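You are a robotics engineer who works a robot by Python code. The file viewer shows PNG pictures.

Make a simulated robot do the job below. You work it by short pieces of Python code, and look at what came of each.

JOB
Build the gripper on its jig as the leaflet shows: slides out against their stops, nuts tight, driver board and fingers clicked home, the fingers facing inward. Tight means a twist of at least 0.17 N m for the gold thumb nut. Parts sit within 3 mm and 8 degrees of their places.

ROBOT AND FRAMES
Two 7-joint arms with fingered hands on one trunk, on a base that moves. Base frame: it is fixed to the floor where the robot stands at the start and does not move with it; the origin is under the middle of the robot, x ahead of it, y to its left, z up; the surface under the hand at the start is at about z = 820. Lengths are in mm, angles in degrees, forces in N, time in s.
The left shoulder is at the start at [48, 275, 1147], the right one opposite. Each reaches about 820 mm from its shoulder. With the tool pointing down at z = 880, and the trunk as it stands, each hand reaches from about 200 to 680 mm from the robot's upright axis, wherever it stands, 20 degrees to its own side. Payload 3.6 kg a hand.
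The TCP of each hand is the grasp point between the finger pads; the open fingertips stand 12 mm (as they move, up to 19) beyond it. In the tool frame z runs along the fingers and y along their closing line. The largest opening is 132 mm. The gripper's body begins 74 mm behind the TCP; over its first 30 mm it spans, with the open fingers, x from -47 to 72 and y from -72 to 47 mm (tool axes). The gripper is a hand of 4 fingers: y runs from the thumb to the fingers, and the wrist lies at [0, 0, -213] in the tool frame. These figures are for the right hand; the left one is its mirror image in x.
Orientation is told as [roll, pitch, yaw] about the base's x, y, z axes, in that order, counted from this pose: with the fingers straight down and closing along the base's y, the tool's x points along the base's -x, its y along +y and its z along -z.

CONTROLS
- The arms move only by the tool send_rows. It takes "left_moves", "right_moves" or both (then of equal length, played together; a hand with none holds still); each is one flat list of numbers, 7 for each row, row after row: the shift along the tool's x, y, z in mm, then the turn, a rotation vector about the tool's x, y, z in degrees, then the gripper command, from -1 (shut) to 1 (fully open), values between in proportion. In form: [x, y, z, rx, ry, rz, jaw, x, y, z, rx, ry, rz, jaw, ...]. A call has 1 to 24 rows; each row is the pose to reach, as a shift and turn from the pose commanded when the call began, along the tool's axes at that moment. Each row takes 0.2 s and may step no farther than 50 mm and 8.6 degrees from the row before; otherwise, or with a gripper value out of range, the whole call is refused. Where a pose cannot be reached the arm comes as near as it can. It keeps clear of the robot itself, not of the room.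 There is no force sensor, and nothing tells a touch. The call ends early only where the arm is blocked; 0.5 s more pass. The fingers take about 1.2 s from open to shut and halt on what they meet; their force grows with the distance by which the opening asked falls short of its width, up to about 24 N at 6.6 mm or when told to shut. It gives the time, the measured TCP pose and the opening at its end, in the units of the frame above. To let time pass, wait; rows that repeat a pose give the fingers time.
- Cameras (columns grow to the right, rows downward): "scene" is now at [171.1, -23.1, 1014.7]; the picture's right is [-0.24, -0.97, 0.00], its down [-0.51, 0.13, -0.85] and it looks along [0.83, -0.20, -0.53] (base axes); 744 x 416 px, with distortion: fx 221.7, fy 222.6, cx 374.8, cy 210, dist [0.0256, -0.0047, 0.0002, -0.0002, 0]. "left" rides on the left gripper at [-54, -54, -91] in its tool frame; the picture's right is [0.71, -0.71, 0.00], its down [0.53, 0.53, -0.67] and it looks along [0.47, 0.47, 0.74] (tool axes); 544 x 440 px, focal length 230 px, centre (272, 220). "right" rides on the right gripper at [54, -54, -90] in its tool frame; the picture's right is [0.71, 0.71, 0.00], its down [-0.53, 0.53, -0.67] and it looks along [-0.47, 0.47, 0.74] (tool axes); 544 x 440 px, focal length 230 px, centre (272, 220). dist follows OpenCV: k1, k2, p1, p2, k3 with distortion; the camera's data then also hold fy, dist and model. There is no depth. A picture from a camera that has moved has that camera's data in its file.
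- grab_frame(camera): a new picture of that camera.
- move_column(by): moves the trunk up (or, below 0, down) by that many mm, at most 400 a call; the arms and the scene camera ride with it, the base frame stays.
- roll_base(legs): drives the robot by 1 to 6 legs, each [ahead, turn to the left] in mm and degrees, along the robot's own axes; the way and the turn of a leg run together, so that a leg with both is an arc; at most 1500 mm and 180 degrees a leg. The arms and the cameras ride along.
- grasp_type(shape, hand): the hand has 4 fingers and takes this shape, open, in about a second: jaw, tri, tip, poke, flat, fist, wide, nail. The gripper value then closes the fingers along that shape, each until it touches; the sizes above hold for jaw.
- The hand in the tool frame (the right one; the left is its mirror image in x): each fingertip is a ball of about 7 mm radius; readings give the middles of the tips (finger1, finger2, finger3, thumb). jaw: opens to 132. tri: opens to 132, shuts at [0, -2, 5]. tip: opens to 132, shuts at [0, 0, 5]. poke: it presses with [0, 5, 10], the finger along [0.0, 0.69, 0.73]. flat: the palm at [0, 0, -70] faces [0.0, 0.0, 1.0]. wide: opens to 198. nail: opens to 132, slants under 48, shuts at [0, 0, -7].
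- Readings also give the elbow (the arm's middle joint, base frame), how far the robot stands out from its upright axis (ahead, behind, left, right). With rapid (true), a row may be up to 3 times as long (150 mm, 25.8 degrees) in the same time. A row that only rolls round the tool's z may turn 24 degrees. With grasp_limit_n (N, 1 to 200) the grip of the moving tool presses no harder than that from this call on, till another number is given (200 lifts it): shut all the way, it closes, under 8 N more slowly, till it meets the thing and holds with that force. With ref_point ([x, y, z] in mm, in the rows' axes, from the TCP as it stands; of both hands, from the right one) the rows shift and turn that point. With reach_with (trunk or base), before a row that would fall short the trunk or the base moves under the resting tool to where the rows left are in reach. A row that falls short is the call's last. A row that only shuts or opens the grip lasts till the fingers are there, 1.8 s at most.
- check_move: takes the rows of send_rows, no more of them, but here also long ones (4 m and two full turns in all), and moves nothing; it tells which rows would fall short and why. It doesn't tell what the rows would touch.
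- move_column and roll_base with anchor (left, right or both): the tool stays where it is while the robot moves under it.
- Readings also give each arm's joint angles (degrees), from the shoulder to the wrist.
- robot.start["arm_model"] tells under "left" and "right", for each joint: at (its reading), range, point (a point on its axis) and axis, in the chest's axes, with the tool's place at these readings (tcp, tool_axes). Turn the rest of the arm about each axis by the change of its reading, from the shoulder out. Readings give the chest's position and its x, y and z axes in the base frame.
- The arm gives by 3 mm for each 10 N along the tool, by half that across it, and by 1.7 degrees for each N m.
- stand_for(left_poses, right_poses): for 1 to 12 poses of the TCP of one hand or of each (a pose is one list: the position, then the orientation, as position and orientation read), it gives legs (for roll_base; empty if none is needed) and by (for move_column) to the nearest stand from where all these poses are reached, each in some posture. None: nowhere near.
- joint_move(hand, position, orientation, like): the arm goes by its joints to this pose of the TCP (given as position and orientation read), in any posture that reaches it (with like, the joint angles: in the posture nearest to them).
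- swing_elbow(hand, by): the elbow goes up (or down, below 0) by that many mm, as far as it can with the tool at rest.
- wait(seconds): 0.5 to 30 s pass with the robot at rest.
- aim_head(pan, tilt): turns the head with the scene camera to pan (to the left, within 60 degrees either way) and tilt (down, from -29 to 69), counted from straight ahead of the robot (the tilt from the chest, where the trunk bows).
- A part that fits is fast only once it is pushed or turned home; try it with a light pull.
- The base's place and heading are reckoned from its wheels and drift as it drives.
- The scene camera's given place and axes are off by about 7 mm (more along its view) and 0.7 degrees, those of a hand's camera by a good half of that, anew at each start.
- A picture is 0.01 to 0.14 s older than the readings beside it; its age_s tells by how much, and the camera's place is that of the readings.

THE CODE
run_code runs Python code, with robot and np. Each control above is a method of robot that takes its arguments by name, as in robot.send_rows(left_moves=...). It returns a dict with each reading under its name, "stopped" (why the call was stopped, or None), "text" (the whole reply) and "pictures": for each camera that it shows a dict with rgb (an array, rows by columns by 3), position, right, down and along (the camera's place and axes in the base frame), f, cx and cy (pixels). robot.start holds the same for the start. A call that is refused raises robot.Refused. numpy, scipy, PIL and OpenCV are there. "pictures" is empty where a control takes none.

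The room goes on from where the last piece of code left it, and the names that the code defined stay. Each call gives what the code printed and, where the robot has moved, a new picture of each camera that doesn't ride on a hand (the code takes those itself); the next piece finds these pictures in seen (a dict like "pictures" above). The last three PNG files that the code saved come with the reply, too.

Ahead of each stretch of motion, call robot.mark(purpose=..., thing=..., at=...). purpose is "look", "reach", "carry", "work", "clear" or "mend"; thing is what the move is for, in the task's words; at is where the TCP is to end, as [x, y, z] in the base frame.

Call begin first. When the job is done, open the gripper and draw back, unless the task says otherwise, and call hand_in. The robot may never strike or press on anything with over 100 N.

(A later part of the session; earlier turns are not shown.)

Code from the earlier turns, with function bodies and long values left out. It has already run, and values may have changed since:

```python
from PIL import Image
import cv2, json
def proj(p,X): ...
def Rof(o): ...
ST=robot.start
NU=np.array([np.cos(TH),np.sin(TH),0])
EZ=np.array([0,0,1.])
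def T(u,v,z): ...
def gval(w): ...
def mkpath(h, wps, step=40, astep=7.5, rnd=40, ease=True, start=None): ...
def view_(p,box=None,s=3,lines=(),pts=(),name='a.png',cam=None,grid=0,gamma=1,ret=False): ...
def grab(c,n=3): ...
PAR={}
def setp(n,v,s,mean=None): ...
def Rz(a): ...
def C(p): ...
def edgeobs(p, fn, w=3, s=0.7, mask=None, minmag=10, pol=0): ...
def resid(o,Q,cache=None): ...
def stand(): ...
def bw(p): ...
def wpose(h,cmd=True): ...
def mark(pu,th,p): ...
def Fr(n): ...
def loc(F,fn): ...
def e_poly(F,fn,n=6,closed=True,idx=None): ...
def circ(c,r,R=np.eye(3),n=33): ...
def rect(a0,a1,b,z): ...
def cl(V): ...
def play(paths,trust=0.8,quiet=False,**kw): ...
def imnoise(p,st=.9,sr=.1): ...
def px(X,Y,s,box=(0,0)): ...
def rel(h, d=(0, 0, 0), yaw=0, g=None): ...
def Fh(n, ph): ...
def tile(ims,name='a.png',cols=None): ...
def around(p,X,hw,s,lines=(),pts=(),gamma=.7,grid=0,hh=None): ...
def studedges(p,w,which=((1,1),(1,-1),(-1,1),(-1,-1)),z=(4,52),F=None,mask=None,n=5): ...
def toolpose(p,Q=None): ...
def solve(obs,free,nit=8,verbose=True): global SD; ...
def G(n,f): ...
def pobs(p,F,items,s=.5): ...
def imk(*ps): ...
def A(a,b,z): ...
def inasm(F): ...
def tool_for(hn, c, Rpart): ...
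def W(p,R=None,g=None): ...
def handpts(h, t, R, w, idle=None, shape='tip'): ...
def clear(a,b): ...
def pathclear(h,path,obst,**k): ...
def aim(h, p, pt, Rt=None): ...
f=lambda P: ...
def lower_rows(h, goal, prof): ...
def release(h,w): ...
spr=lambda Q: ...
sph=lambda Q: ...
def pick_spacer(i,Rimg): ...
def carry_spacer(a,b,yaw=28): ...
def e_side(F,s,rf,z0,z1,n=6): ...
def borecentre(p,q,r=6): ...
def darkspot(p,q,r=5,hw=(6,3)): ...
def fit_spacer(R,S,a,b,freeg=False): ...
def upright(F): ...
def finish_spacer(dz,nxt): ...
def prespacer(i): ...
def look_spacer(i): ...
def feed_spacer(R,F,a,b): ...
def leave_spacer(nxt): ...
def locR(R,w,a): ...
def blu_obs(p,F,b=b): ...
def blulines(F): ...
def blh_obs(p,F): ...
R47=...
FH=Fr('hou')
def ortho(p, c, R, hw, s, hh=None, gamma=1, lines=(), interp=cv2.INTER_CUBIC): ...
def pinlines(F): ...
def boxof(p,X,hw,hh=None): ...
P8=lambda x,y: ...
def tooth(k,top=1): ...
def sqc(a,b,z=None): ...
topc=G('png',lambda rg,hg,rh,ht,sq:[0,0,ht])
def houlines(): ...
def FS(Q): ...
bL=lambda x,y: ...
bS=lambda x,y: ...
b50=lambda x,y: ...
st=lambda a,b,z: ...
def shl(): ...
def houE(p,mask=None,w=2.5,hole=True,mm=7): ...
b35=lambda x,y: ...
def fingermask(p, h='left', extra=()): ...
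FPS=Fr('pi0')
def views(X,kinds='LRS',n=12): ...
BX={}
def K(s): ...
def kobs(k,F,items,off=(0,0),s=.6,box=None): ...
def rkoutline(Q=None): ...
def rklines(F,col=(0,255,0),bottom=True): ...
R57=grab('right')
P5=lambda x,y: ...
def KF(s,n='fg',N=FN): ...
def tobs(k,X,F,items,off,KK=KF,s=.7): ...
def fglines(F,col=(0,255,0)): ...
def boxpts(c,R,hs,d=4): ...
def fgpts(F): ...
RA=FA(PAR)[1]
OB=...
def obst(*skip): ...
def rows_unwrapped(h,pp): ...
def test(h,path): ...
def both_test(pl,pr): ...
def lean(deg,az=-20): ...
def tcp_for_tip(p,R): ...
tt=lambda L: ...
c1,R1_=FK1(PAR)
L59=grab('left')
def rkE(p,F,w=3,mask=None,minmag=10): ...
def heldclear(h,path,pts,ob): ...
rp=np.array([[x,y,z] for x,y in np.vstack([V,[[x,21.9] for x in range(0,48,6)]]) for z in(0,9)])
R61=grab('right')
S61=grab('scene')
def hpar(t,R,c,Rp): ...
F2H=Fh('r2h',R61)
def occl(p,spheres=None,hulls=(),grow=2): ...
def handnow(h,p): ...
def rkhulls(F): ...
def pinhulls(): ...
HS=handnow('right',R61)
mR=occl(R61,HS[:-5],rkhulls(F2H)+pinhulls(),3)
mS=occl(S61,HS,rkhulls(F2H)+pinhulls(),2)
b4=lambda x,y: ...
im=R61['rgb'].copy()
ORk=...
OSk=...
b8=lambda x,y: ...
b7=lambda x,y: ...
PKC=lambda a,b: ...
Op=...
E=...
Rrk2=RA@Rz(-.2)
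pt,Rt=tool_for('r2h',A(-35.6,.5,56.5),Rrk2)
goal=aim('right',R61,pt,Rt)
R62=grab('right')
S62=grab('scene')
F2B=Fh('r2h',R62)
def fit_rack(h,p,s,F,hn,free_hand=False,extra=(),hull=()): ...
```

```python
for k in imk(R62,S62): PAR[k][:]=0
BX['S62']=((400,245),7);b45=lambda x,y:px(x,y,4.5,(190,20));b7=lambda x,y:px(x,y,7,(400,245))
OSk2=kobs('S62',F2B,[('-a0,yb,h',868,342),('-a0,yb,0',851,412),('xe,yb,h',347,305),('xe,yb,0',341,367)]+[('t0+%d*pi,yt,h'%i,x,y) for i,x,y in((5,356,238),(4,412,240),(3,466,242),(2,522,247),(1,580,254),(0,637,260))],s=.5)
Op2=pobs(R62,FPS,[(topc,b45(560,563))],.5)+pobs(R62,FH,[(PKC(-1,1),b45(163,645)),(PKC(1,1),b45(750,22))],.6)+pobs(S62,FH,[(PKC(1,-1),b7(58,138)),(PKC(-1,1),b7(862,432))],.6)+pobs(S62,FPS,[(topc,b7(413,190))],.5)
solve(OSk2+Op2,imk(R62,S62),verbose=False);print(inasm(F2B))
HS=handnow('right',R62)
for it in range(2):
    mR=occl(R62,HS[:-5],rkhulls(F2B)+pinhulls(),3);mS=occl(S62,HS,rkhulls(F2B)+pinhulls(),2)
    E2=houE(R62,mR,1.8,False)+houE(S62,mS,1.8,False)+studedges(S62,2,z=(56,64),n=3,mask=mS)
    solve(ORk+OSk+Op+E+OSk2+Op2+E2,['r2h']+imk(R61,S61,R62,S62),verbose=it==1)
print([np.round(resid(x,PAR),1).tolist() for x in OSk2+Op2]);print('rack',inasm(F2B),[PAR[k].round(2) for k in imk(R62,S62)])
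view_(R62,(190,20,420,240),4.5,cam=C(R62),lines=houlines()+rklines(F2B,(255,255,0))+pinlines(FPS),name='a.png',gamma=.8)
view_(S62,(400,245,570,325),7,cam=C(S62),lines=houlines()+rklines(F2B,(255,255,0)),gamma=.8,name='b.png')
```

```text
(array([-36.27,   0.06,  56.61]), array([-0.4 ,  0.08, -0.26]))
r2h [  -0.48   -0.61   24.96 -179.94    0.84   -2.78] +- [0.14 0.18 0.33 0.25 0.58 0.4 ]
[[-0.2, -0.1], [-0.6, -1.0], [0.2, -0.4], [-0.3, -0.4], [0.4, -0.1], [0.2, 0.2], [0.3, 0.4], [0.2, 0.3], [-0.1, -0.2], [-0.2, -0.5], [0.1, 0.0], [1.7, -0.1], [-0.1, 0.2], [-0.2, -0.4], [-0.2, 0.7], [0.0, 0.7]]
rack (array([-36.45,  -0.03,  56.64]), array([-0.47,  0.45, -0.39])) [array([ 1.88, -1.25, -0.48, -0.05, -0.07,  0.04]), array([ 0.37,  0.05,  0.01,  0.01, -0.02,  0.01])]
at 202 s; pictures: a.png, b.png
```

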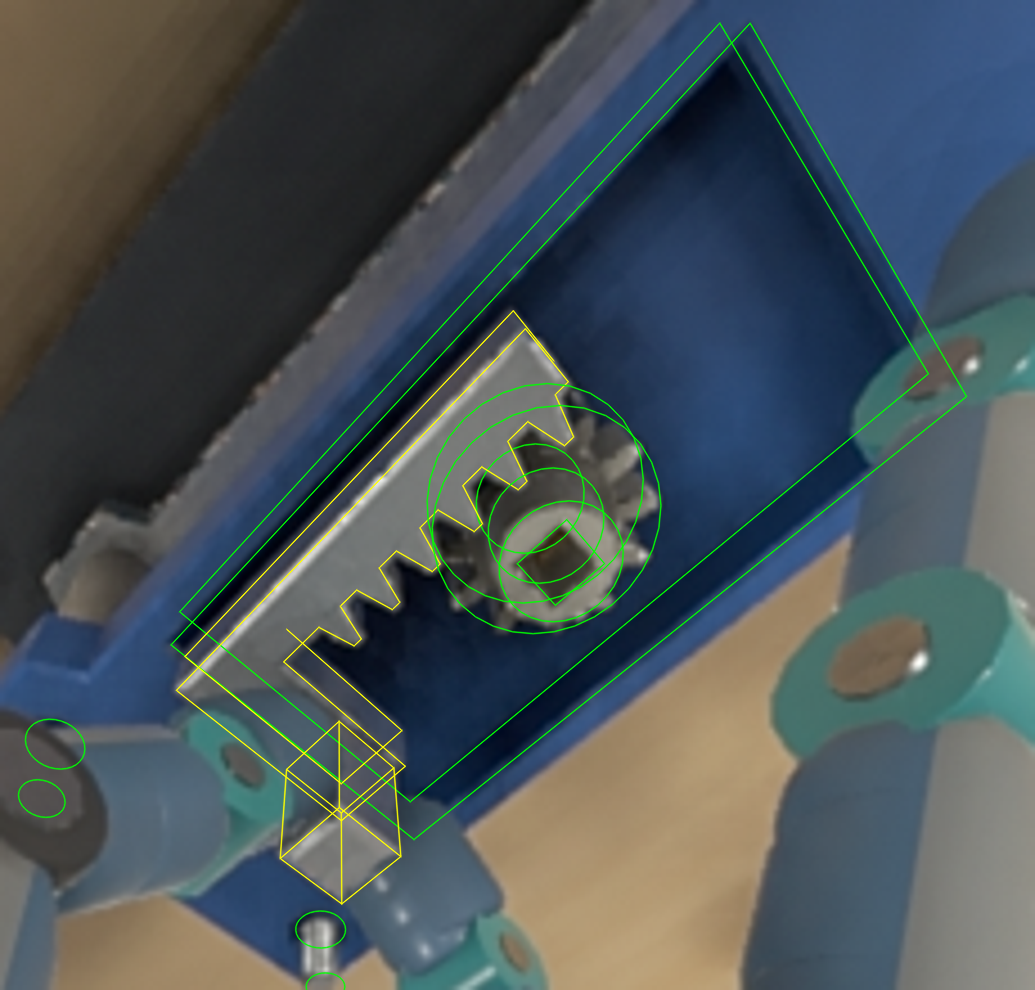

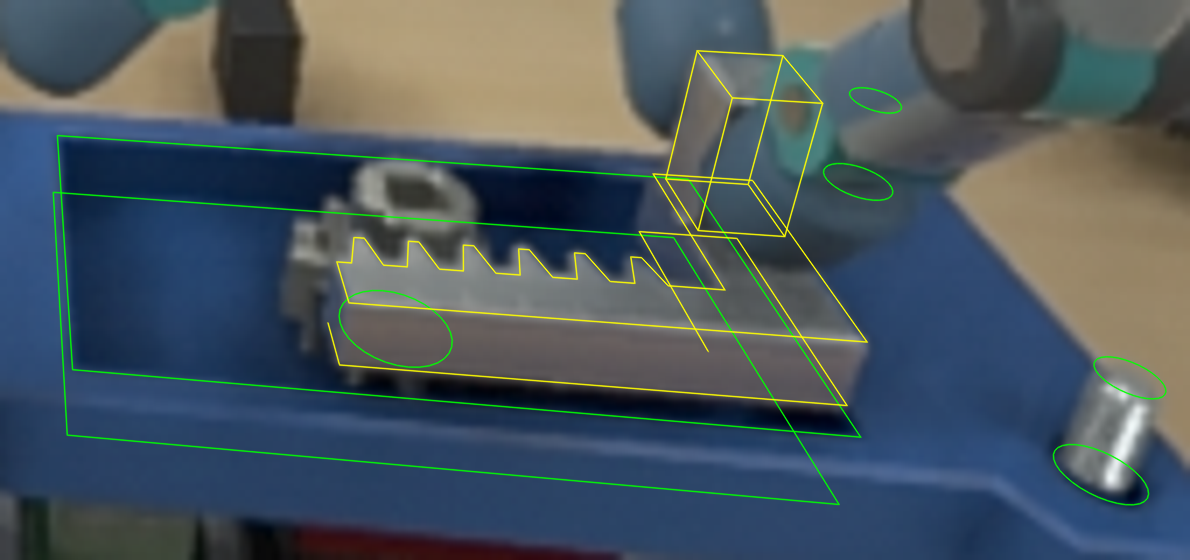

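```python
c,R=F2B(PAR);t,Rt=toolpose(R62)
goal=aim('right',R62,t+(A(-35.7,.65,43.3)-c),None)
play({'right':lower_rows('right',goal,[(1,12),(1,9),(1,6),(1,3),(1,0)])},trust=0)
R63=grab('right');S63=grab('scene')
for p in(R63,S63): imnoise(p)
F2C=Fh('r2h',R63);print(inasm(F2C),ST['right_fingertips'])
setp('r2s',np.r_[A(-36,.6,44),69.85],[1.5,1,.5,1.5]);F2S=Fr('r2s')
tile([view_(R63,(190,20,420,240),3.5,cam=C(R63),ret=True,gamma=.8),view_(R63,(190,20,420,240),3.5,cam=C(R63),lines=rklines(F2C,(255,255,0)),ret=True,gamma=.8)],'a.png')
tile([view_(S63,(400,245,570,325),7,cam=C(S63),gamma=.8,ret=True),view_(S63,(400,245,570,325),7,cam=C(S63),lines=houlines()+rklines(F2S,(255,255,0),False),gamma=.8,ret=True)],'b.png',1)
```

```text
right t 203.2 uvz [549.3 148.2 909.3] eul [  -0.5    2.4 -110.5] err(uvz) cam [-1.5  0.3  2.5] read [1.8 1.  2.5] [-0.2 -0.3 -0.1] w 6.0 q [ 80  34 -69 115 -95  91 -89]
(array([-35.6 ,   3.67,  45.2 ]), array([-0.37,  0.42, -0.44])) [[82.6, -0.4, 2.2], [0.7, 7.1, 4.9], [-74.7, -0.1, 4.3], [0.5, -9.4, 5.3]]
at 203 s; pictures: scene, a.png, b.png
```

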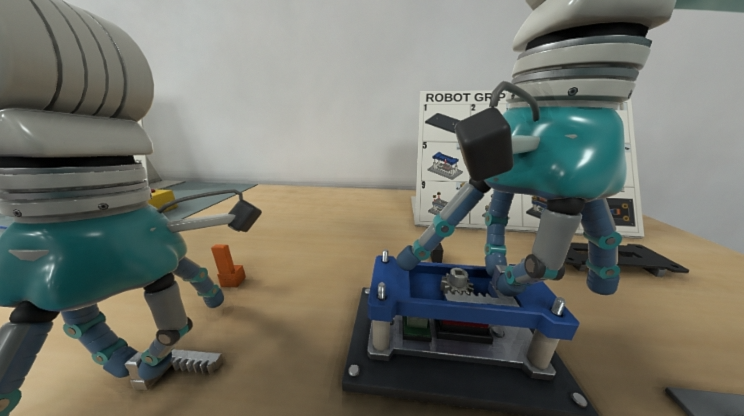

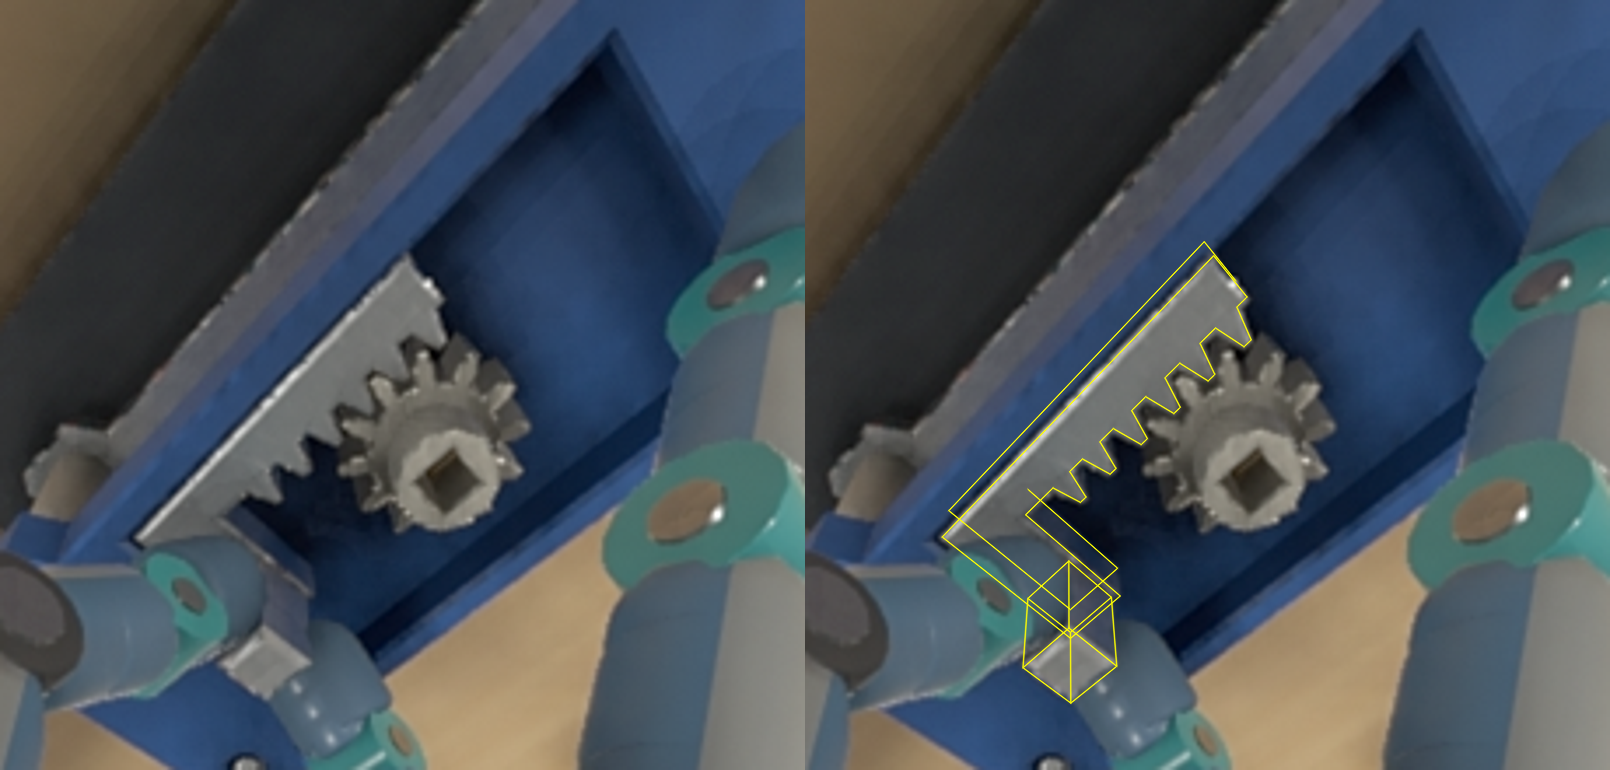

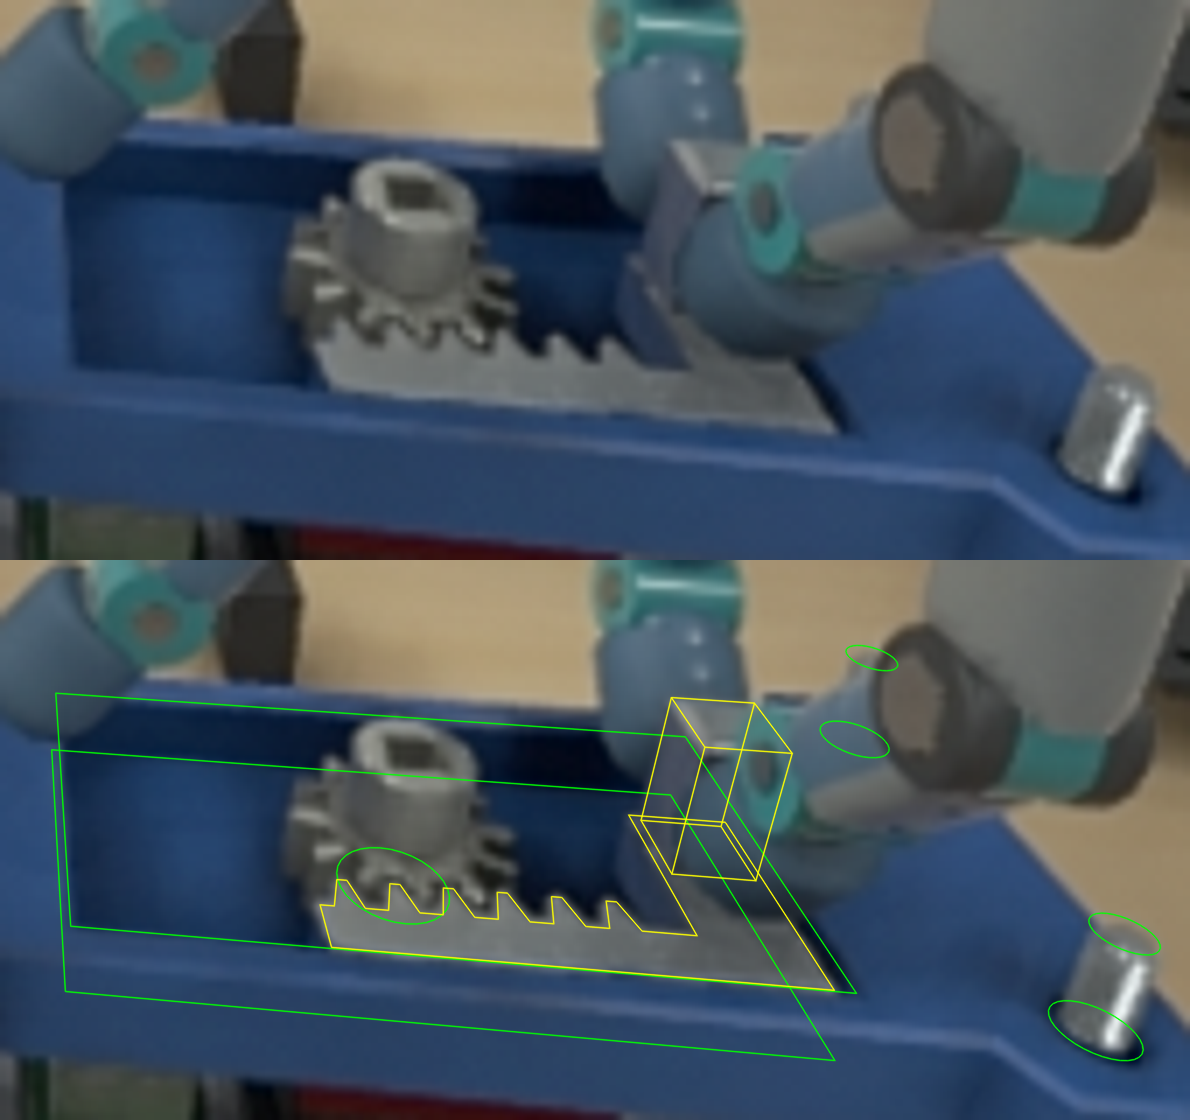

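```python
mark('work','slide (rack) against its stop',A(-37.3,.6,69))
play({'right':[rel('right',-1.1*RA[:,0]),rel('right',-2.2*RA[:,0])]},trust=0)
R64=grab('right');S64=grab('scene')
for p in(R64,S64): imnoise(p)
tile([view_(R63,(200,70,360,230),5,ret=True,gamma=.8),view_(R64,(200,70,360,230),5,ret=True,gamma=.8)],'a.png')
tile([view_(S63,(430,255,540,315),10,gamma=.8,ret=True),view_(S64,(430,255,540,315),10,gamma=.8,ret=True)],'b.png',1)
```

```text
right t 203.9 uvz [551.8 145.6 910. ] eul [  -0.4    2.5 -110.4] err(uvz) cam [ 0.9 -0.1  3.2] read [1.4 1.2 2.1] [-0.2 -0.4 -0.1] w 6.0 q [ 79  35 -69 115 -95  91 -89]
at 204 s; pictures: scene, a.png, b.png
```

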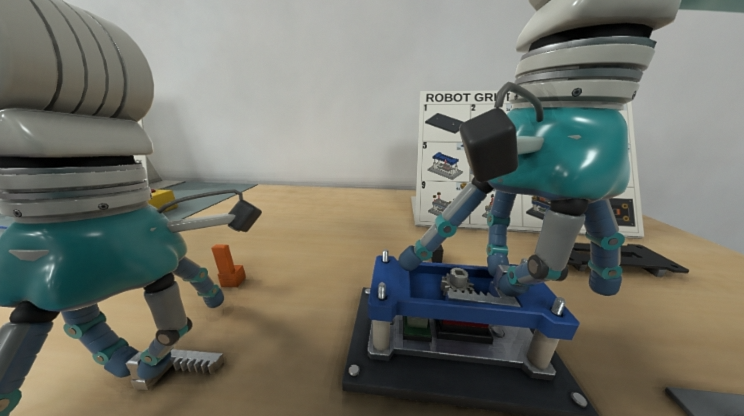

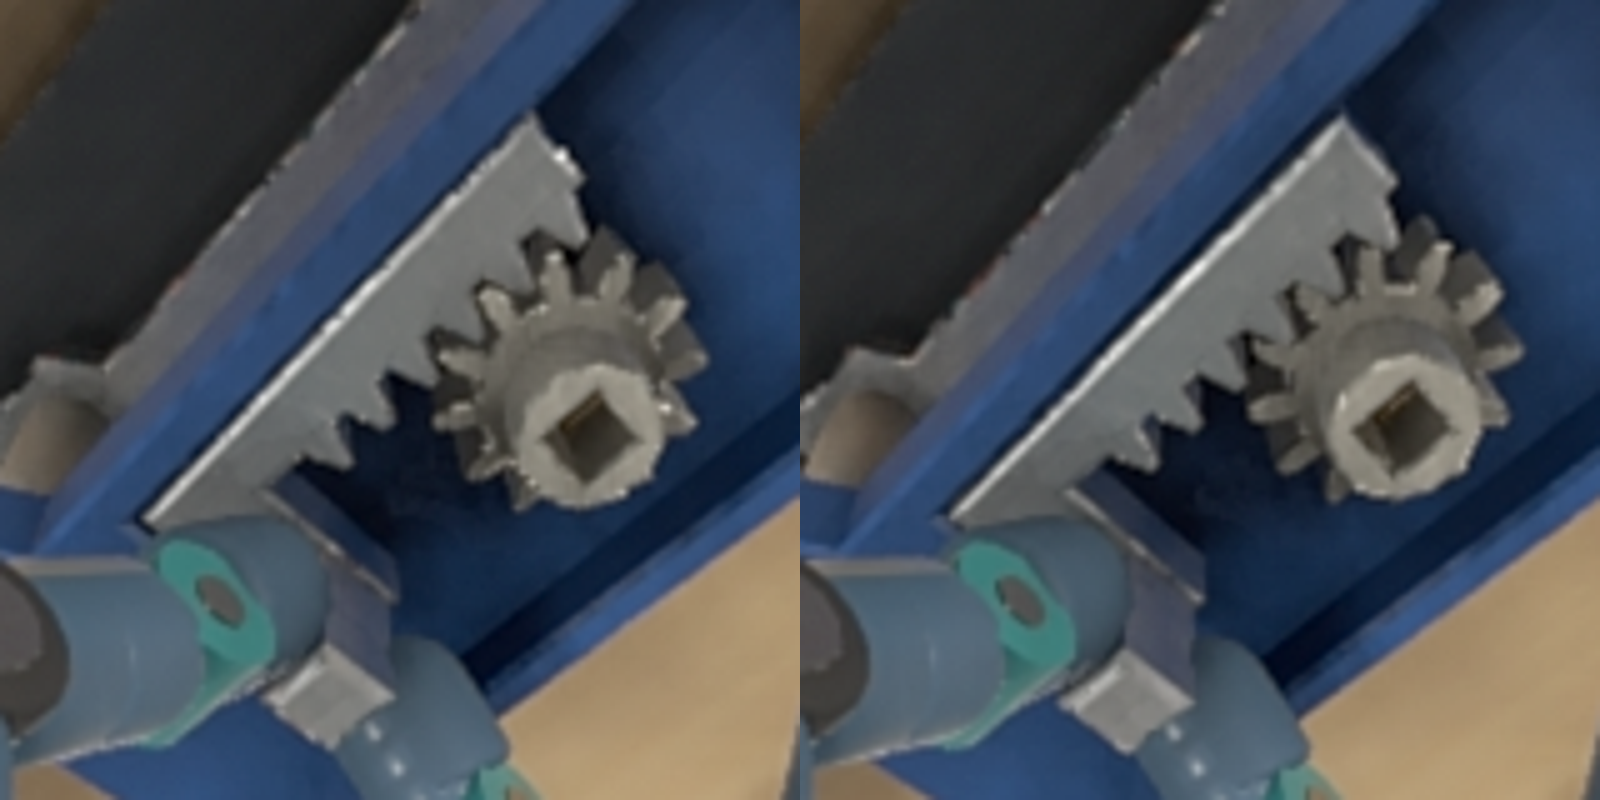

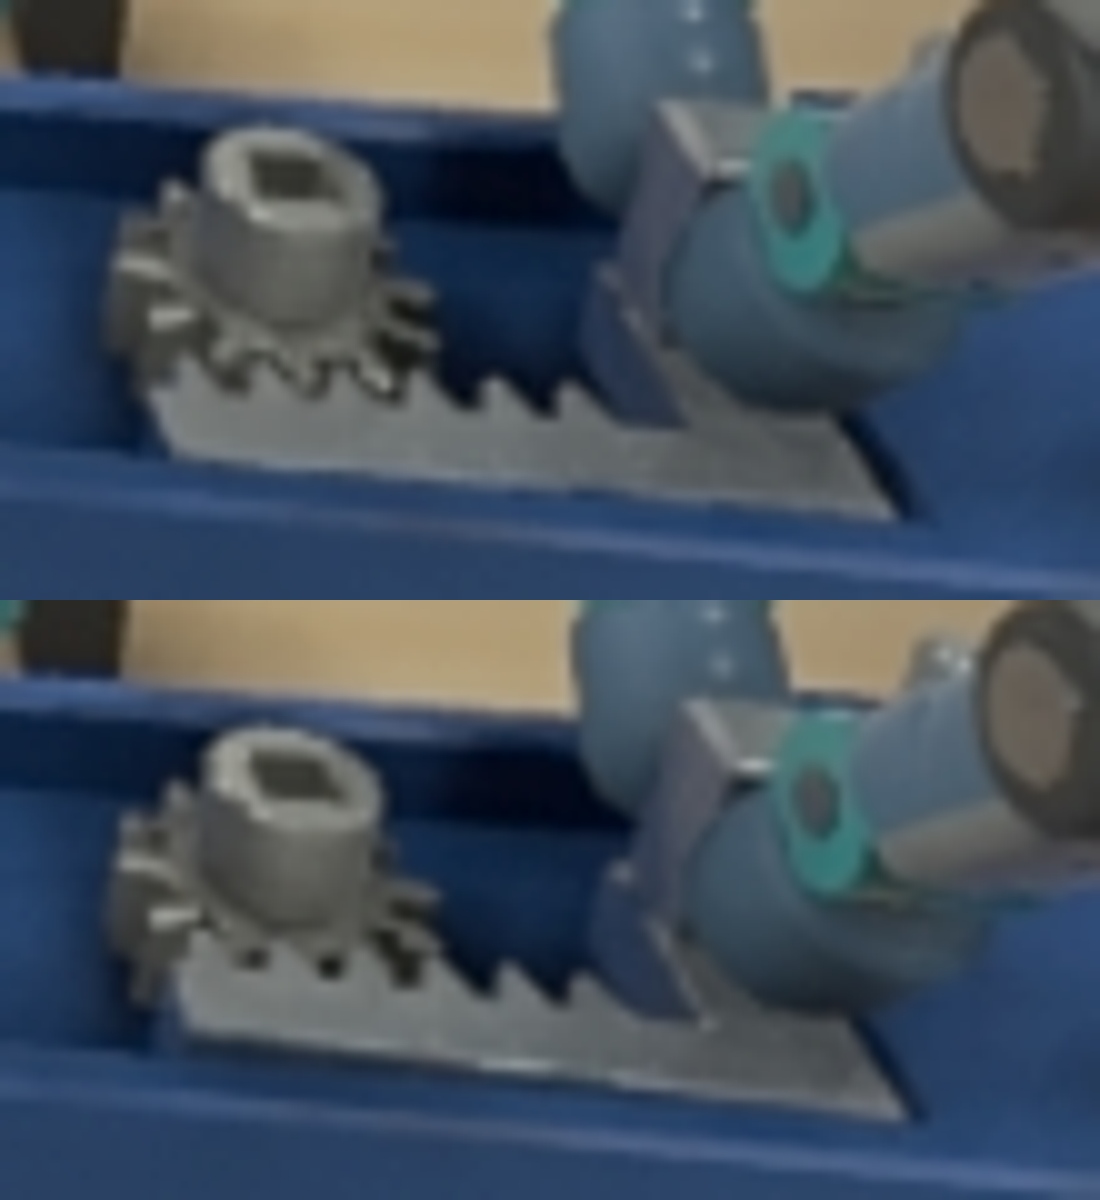

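```python
mark('clear','slide (rack)',A(-37,0,110))
release('right',26)
R65=grab('right');S65=grab('scene')
for p in(R65,S65): imnoise(p)
tile([view_(R65,(190,20,420,240),4.5,ret=True,gamma=.8)],'a.png')
tile([view_(S63,(430,255,540,315),10,gamma=.8,ret=True),view_(S65,(430,255,540,315),10,gamma=.8,ret=True)],'b.png',1)
```

```text
opened to 26.7 t 205.5
at 206 s; pictures: scene, a.png, b.png
```

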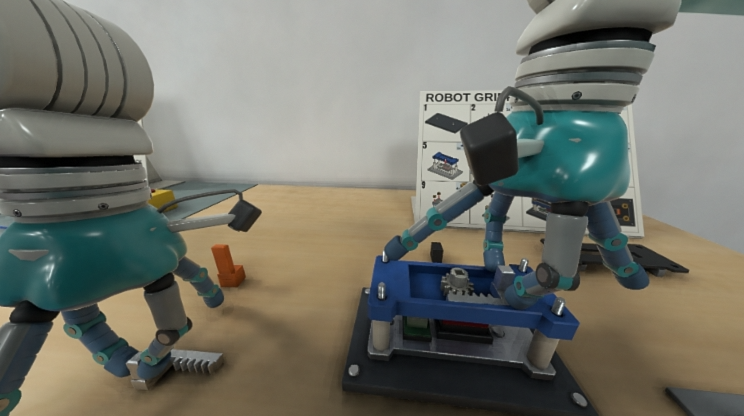

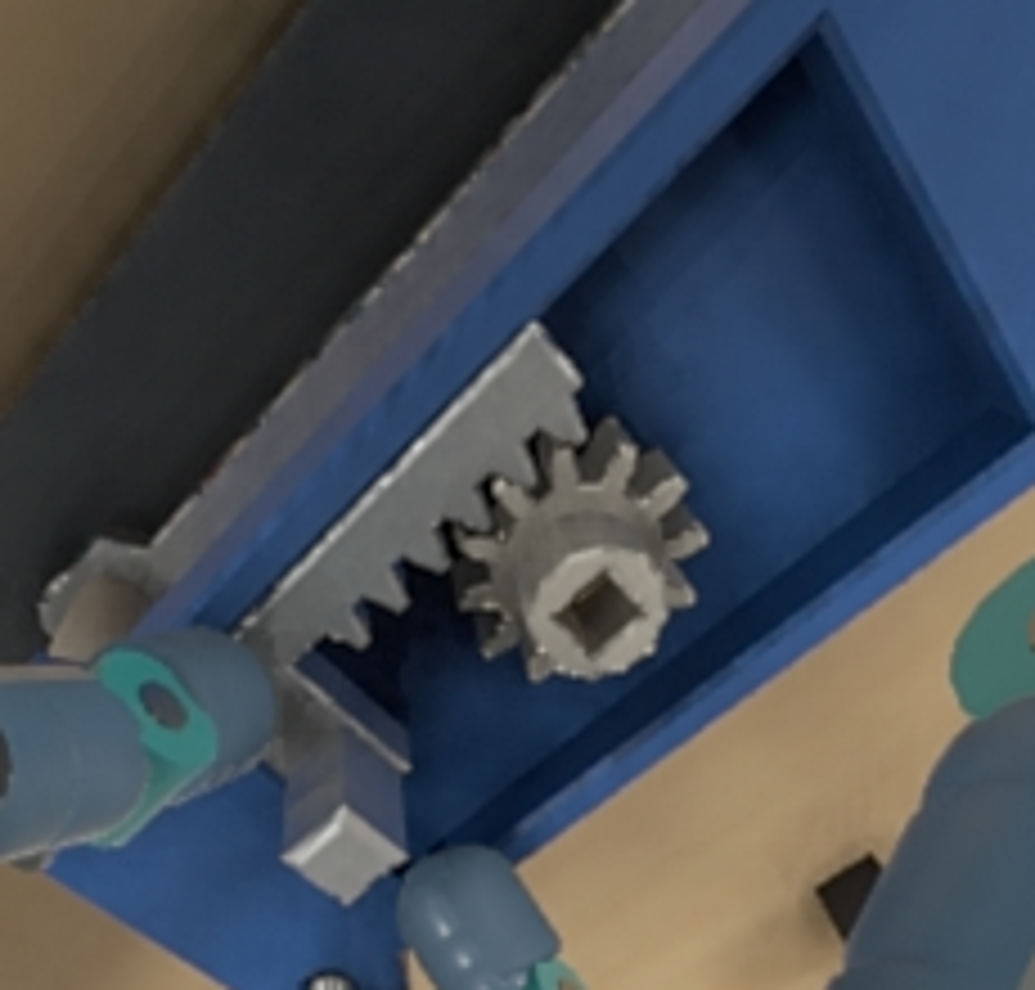

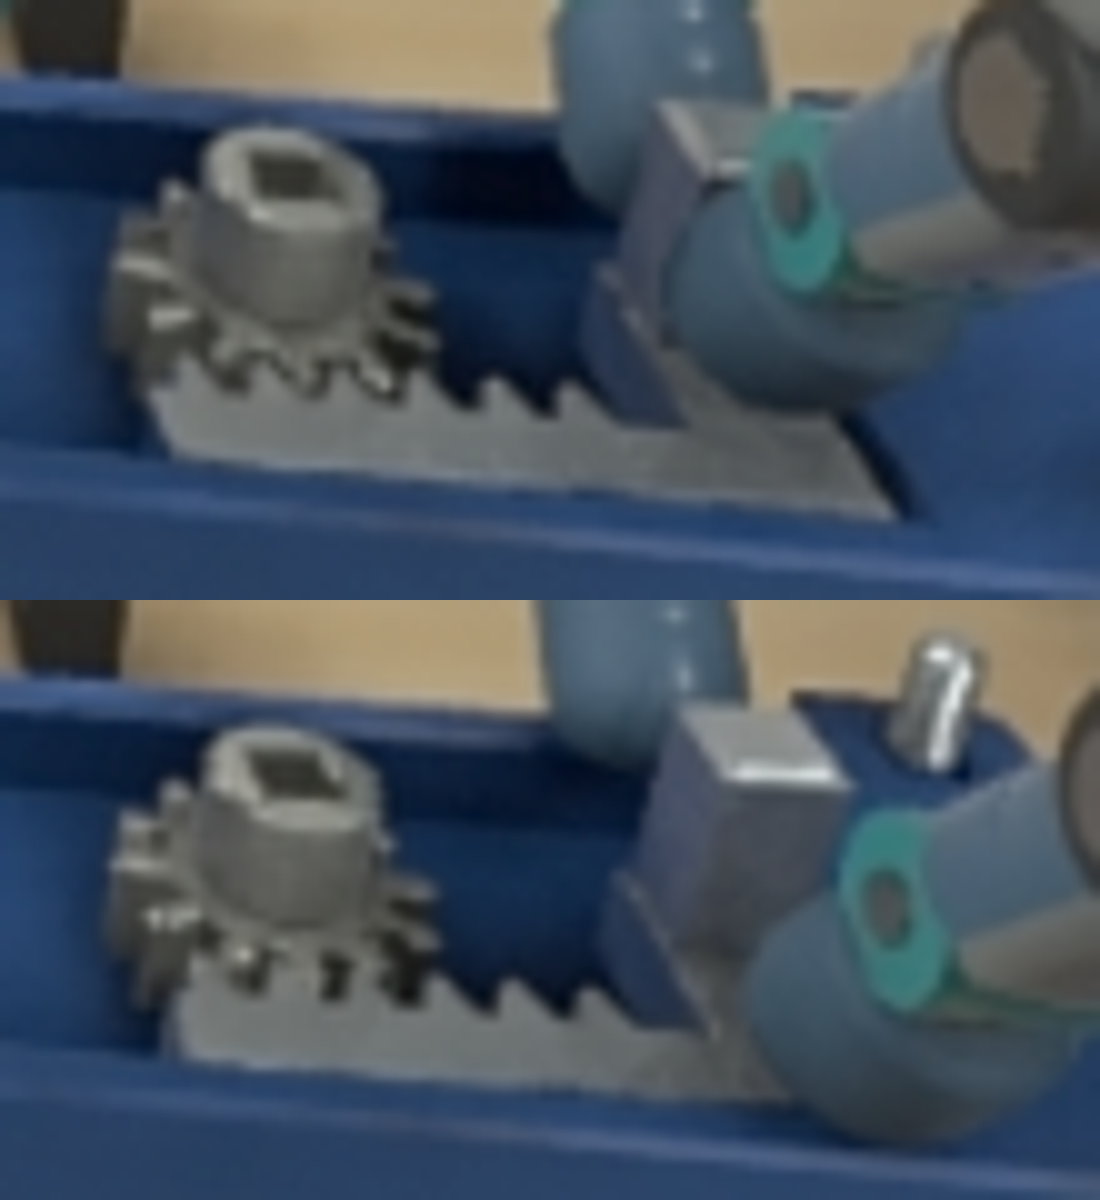

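```python
BX['R65']=((190,20),4.5);b45=lambda x,y:px(x,y,4.5,(190,20))
setp('pi0',PAR['pi0'],[.5,.5,.3,6]);setp('r2s',np.r_[A(-37,.6,44),69.85],[1.5,1,.3,1.5]);setp('hou',PAR['hou'],[.4,.4,.2,.3,.1,.1])
for k in range(12): print(k,((proj(C(R65),loc(FPS,tooth(k))(PAR))[0]-[190,20]+.5)*4.5).round(),end='; ')
O65=pobs(R65,FH,[(PKC(1,1),b45(826,8)),(PKC(1,-1),b45(1037,424))],.7)+pobs(R65,FPS,[(topc,b45(598,615))],.4)+kobs('R65',F2S,[('xe,yb,h',535,320),('xe,yr,h',584,382),('t0,yt,h',364,647),('t0+pi,yt,h',404,611),('t0+2*pi,yt,h',444,571),('t0+5*pi,yt,h',584,442),('a1,-ay,h',411,770),('p,p,H-1.5',343,805),('-p,p,H-1.5',281,860),('p,-p,H-1.5',409,860)],s=.5)
solve(O65,['r2s','pi0']+imk(R65),verbose=False)
print()
for k in range(12): print(k,((proj(C(R65),loc(FPS,tooth(k))(PAR))[0]-[190,20]+.5)*4.5).round(),end='; ')
# cover
CN=['ha','hb','sl','sw','th','hr','wa','ea','eb']
setp('cvg',[66.05,25,44,8,4,3.7,28,76,34],[.1,.1,1,1,.7,.4,1,1,1]);setp('cv',np.r_[T(719,-88,833),70,0,0],[5,5,3,3,.5,.5]);FC=Fr('cv')
KC=lambda s:KF(s,'cvg',CN)
def cvlines(F,col=(0,255,0)):
    ha,hb,sl,sw,th,hr,wa,ea,eb=PAR['cvg'];c,R=F(PAR)
    out=[[a*x,b*y,0] for a,b,rev in((1,1,0),(1,-1,1),(-1,-1,0),(-1,1,1)) for x,y in [(53,wa),(57,eb),(ea-3,eb),(ea,eb-3)][::-1 if rev else 1]]
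    L=[circ(c+R@[ha*a,hb*b,0],hr,R) for a in(1,-1) for b in(1,-1)]+[c+cl(rect(-sl,sl,sw,0))@R.T,c+cl(out)@R.T]
    return [(l,col) for l in L]
Xc=T(719,-88,833)
tile([around(p,Xc,hw,s,gamma=.6,lines=cvlines(FC)) for p,hw,s in((R57,110,3),(R65,60,5.5),(S65,90,3.7),(R47,90,3.7))],'a.png',2)
```

```text
0 [491. 658.]; 1 [540. 686.]; 2 [600. 685.]; 3 [657. 658.]; 4 [699. 608.]; 5 [713. 545.]; 6 [692. 487.]; 7 [639. 451.]; 8 [570. 451.]; 9 [507. 487.]; 10 [468. 545.]; 11 [464. 608.]; 
0 [484. 654.]; 1 [533. 682.]; 2 [594. 681.]; 3 [651. 654.]; 4 [693. 603.]; 5 [707. 540.]; 6 [686. 481.]; 7 [633. 444.]; 8 [563. 444.]; 9 [499. 480.]; 10 [460. 540.]; 11 [456. 603.];
at 206 s; pictures: a.png
```

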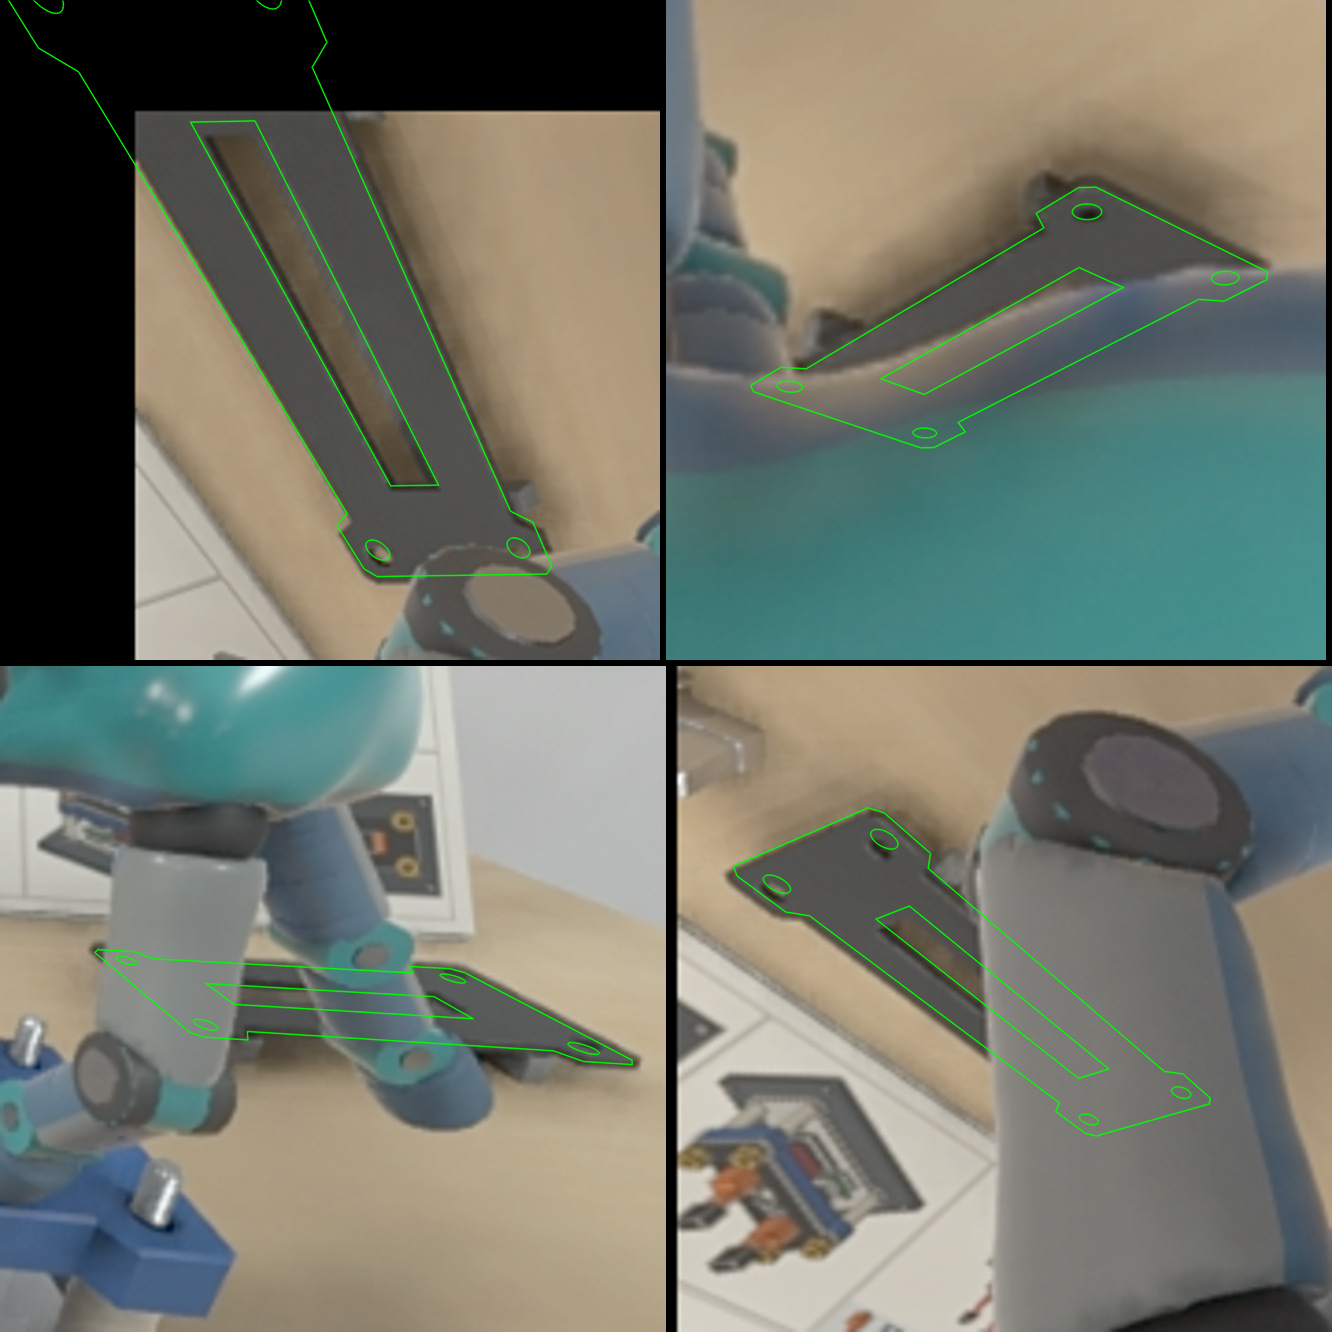

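```python
O65+=pobs(R65,FPS,[(tooth(k),b45(x,y)) for k,x,y in((9,495,478),(8,559,448),(7,632,446),(6,686,482),(5,707,540),(4,692,603),(10,460,540),(11,458,603),(0,485,657),(1,535,682))],.5)
solve(O65,['r2s','pi0']+imk(R65),verbose=False);print('pinion',inasm(FPS),'rack',inasm(F2S))
OB['post2']=boxpts(A(-37,.6,62),RA,[5,5,10])
t,R=toolpose(L59);setp('r1h',hpar(t,R,c1,R1_),[1.5,1.5,1.5,3,3,3]);rpt1=(c1+rp@R1_.T-t)@R
Rrk1=RA@Rz(179.8)
pt,Rt=tool_for('r1h',A(36,.3,68),Rrk1)
tl=wpose('left')[0];tr=wpose('right')[0]
pl=mkpath('left',[W(tl+T(-1,-3,50),wpose('left')[1]),W(T(505,360,925),Rt),W(pt+T(-6,25,16),Rt),W(pt,Rt)],step=27,rnd=30)
Rc_=Rof([0,0,250]);gc=T(719.5,-88,831+5)
pr=mkpath('right',[W(tr+T(0,0,40),wpose('right')[1],gval(30)),W(T(620,40,950),Rc_,gval(60)),W(gc+T(-14,18,62),Rc_,gval(76)),W(gc+30*EZ,Rc_,gval(76))],step=34,rnd=30)
print(len(pl),len(pr),both_test(pl,pr));print(pathclear('left',pl,obst()),heldclear('left',pl,rpt1,obst()),pathclear('right',pr,obst(),idle=((96,-9),)))
n=min(len(pl),len(pr));print([clear(handpts('left',bw(a[0]),stand()[0]@a[1],8),handpts('right',bw(b[0]),stand()[0]@b[1],40))[0] for a,b in zip(pl,pr)])
```

```text
pinion (array([-0.16,  0.08, 43.91]), array([  0.  ,   0.  , 179.29])) rack (array([-36.97,   0.61,  44.17]), array([ 0.  ,  0.  , -0.67]))
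12 12 ['every row is in reach']
[ 5.6  7.2 25.4 48.9 73.2 73.  57.  40.7 28.5 30.6 28.6 25.2] [87.5 87.9 87.5 87.8 63.7 40.5 20.9 11.6 20.1 18.7 10.9  7.3] [ 9.5 26.7 36.6 47.7 61.2 61.3 69.4 75.5 64.6 52.6 31.  20.9]
[np.float64(117.6), np.float64(126.8), np.float64(137.6), np.float64(143.0), np.float64(149.5), np.float64(157.0), np.float64(165.1), np.float64(165.1), np.float64(166.1), np.float64(168.4), np.float64(166.9), np.float64(165.9)]
at 206 s; pictures: scene
```

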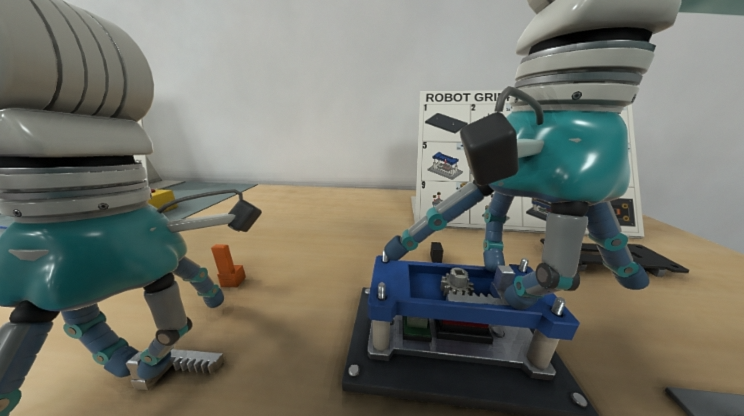

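```python
pl=mkpath('left',[W(tl+T(-1,-3,50),wpose('left')[1]),W(T(505,360,933),Rt),W(pt+T(-6,25,18),Rt),W(pt,Rt)],step=27,rnd=30)
mark('carry','slide (rack)',A(36,.3,69))
play({'left':pl,'right':pr})
L66=grab('left');R66=grab('right');S66=grab('scene')
for p in(L66,R66,S66): imnoise(p)
F1H=Fh('r1h',L66);print(inasm(F1H),ST['left_fingertips'])
view_(L66,(150,20,400,260),4,cam=C(L66),lines=houlines()+rklines(F1H,(255,255,0))+pinlines(FPS),name='a.png',gamma=.8)
view_(L66,(200,60,360,230),6,cam=C(L66),name='b.png',gamma=.8)
view_(S66,(370,215,570,325),6,cam=C(S66),name='c.png',gamma=.8)
```

```text
left t 208.4 uvz [550.5 219.5 929.6] eul [ -0.    7.  -19.8] err(uvz) cam [-1.2 -0.5 -2.1] read [-0.8 -0.1 -0.2] [-0.1 -0.   0.1] w 6.1 q [ 84  26 -67 105 -87  95   9]
right t 208.4 uvz [719.3 -88.1 867.1] eul [  -0.     0.1 -110.1] err(uvz) cam [-0.2 -0.1  1.1] read [-0.3 -0.4  0.6] [ 0.1 -0.  -0.1] w 75.1 q [  71   52  -67   81  -96   86 -142]
(array([35.47,  1.47, 65.94]), array([  0.05,  -0.04, 179.88])) [[-74.6, -0.2, 4.4], [0.6, 7.6, 5.1], [76.6, -0.1, 3.4], [-0.2, -8.7, 3.9]]
at 208 s; pictures: scene, a.png, b.png, c.png
```

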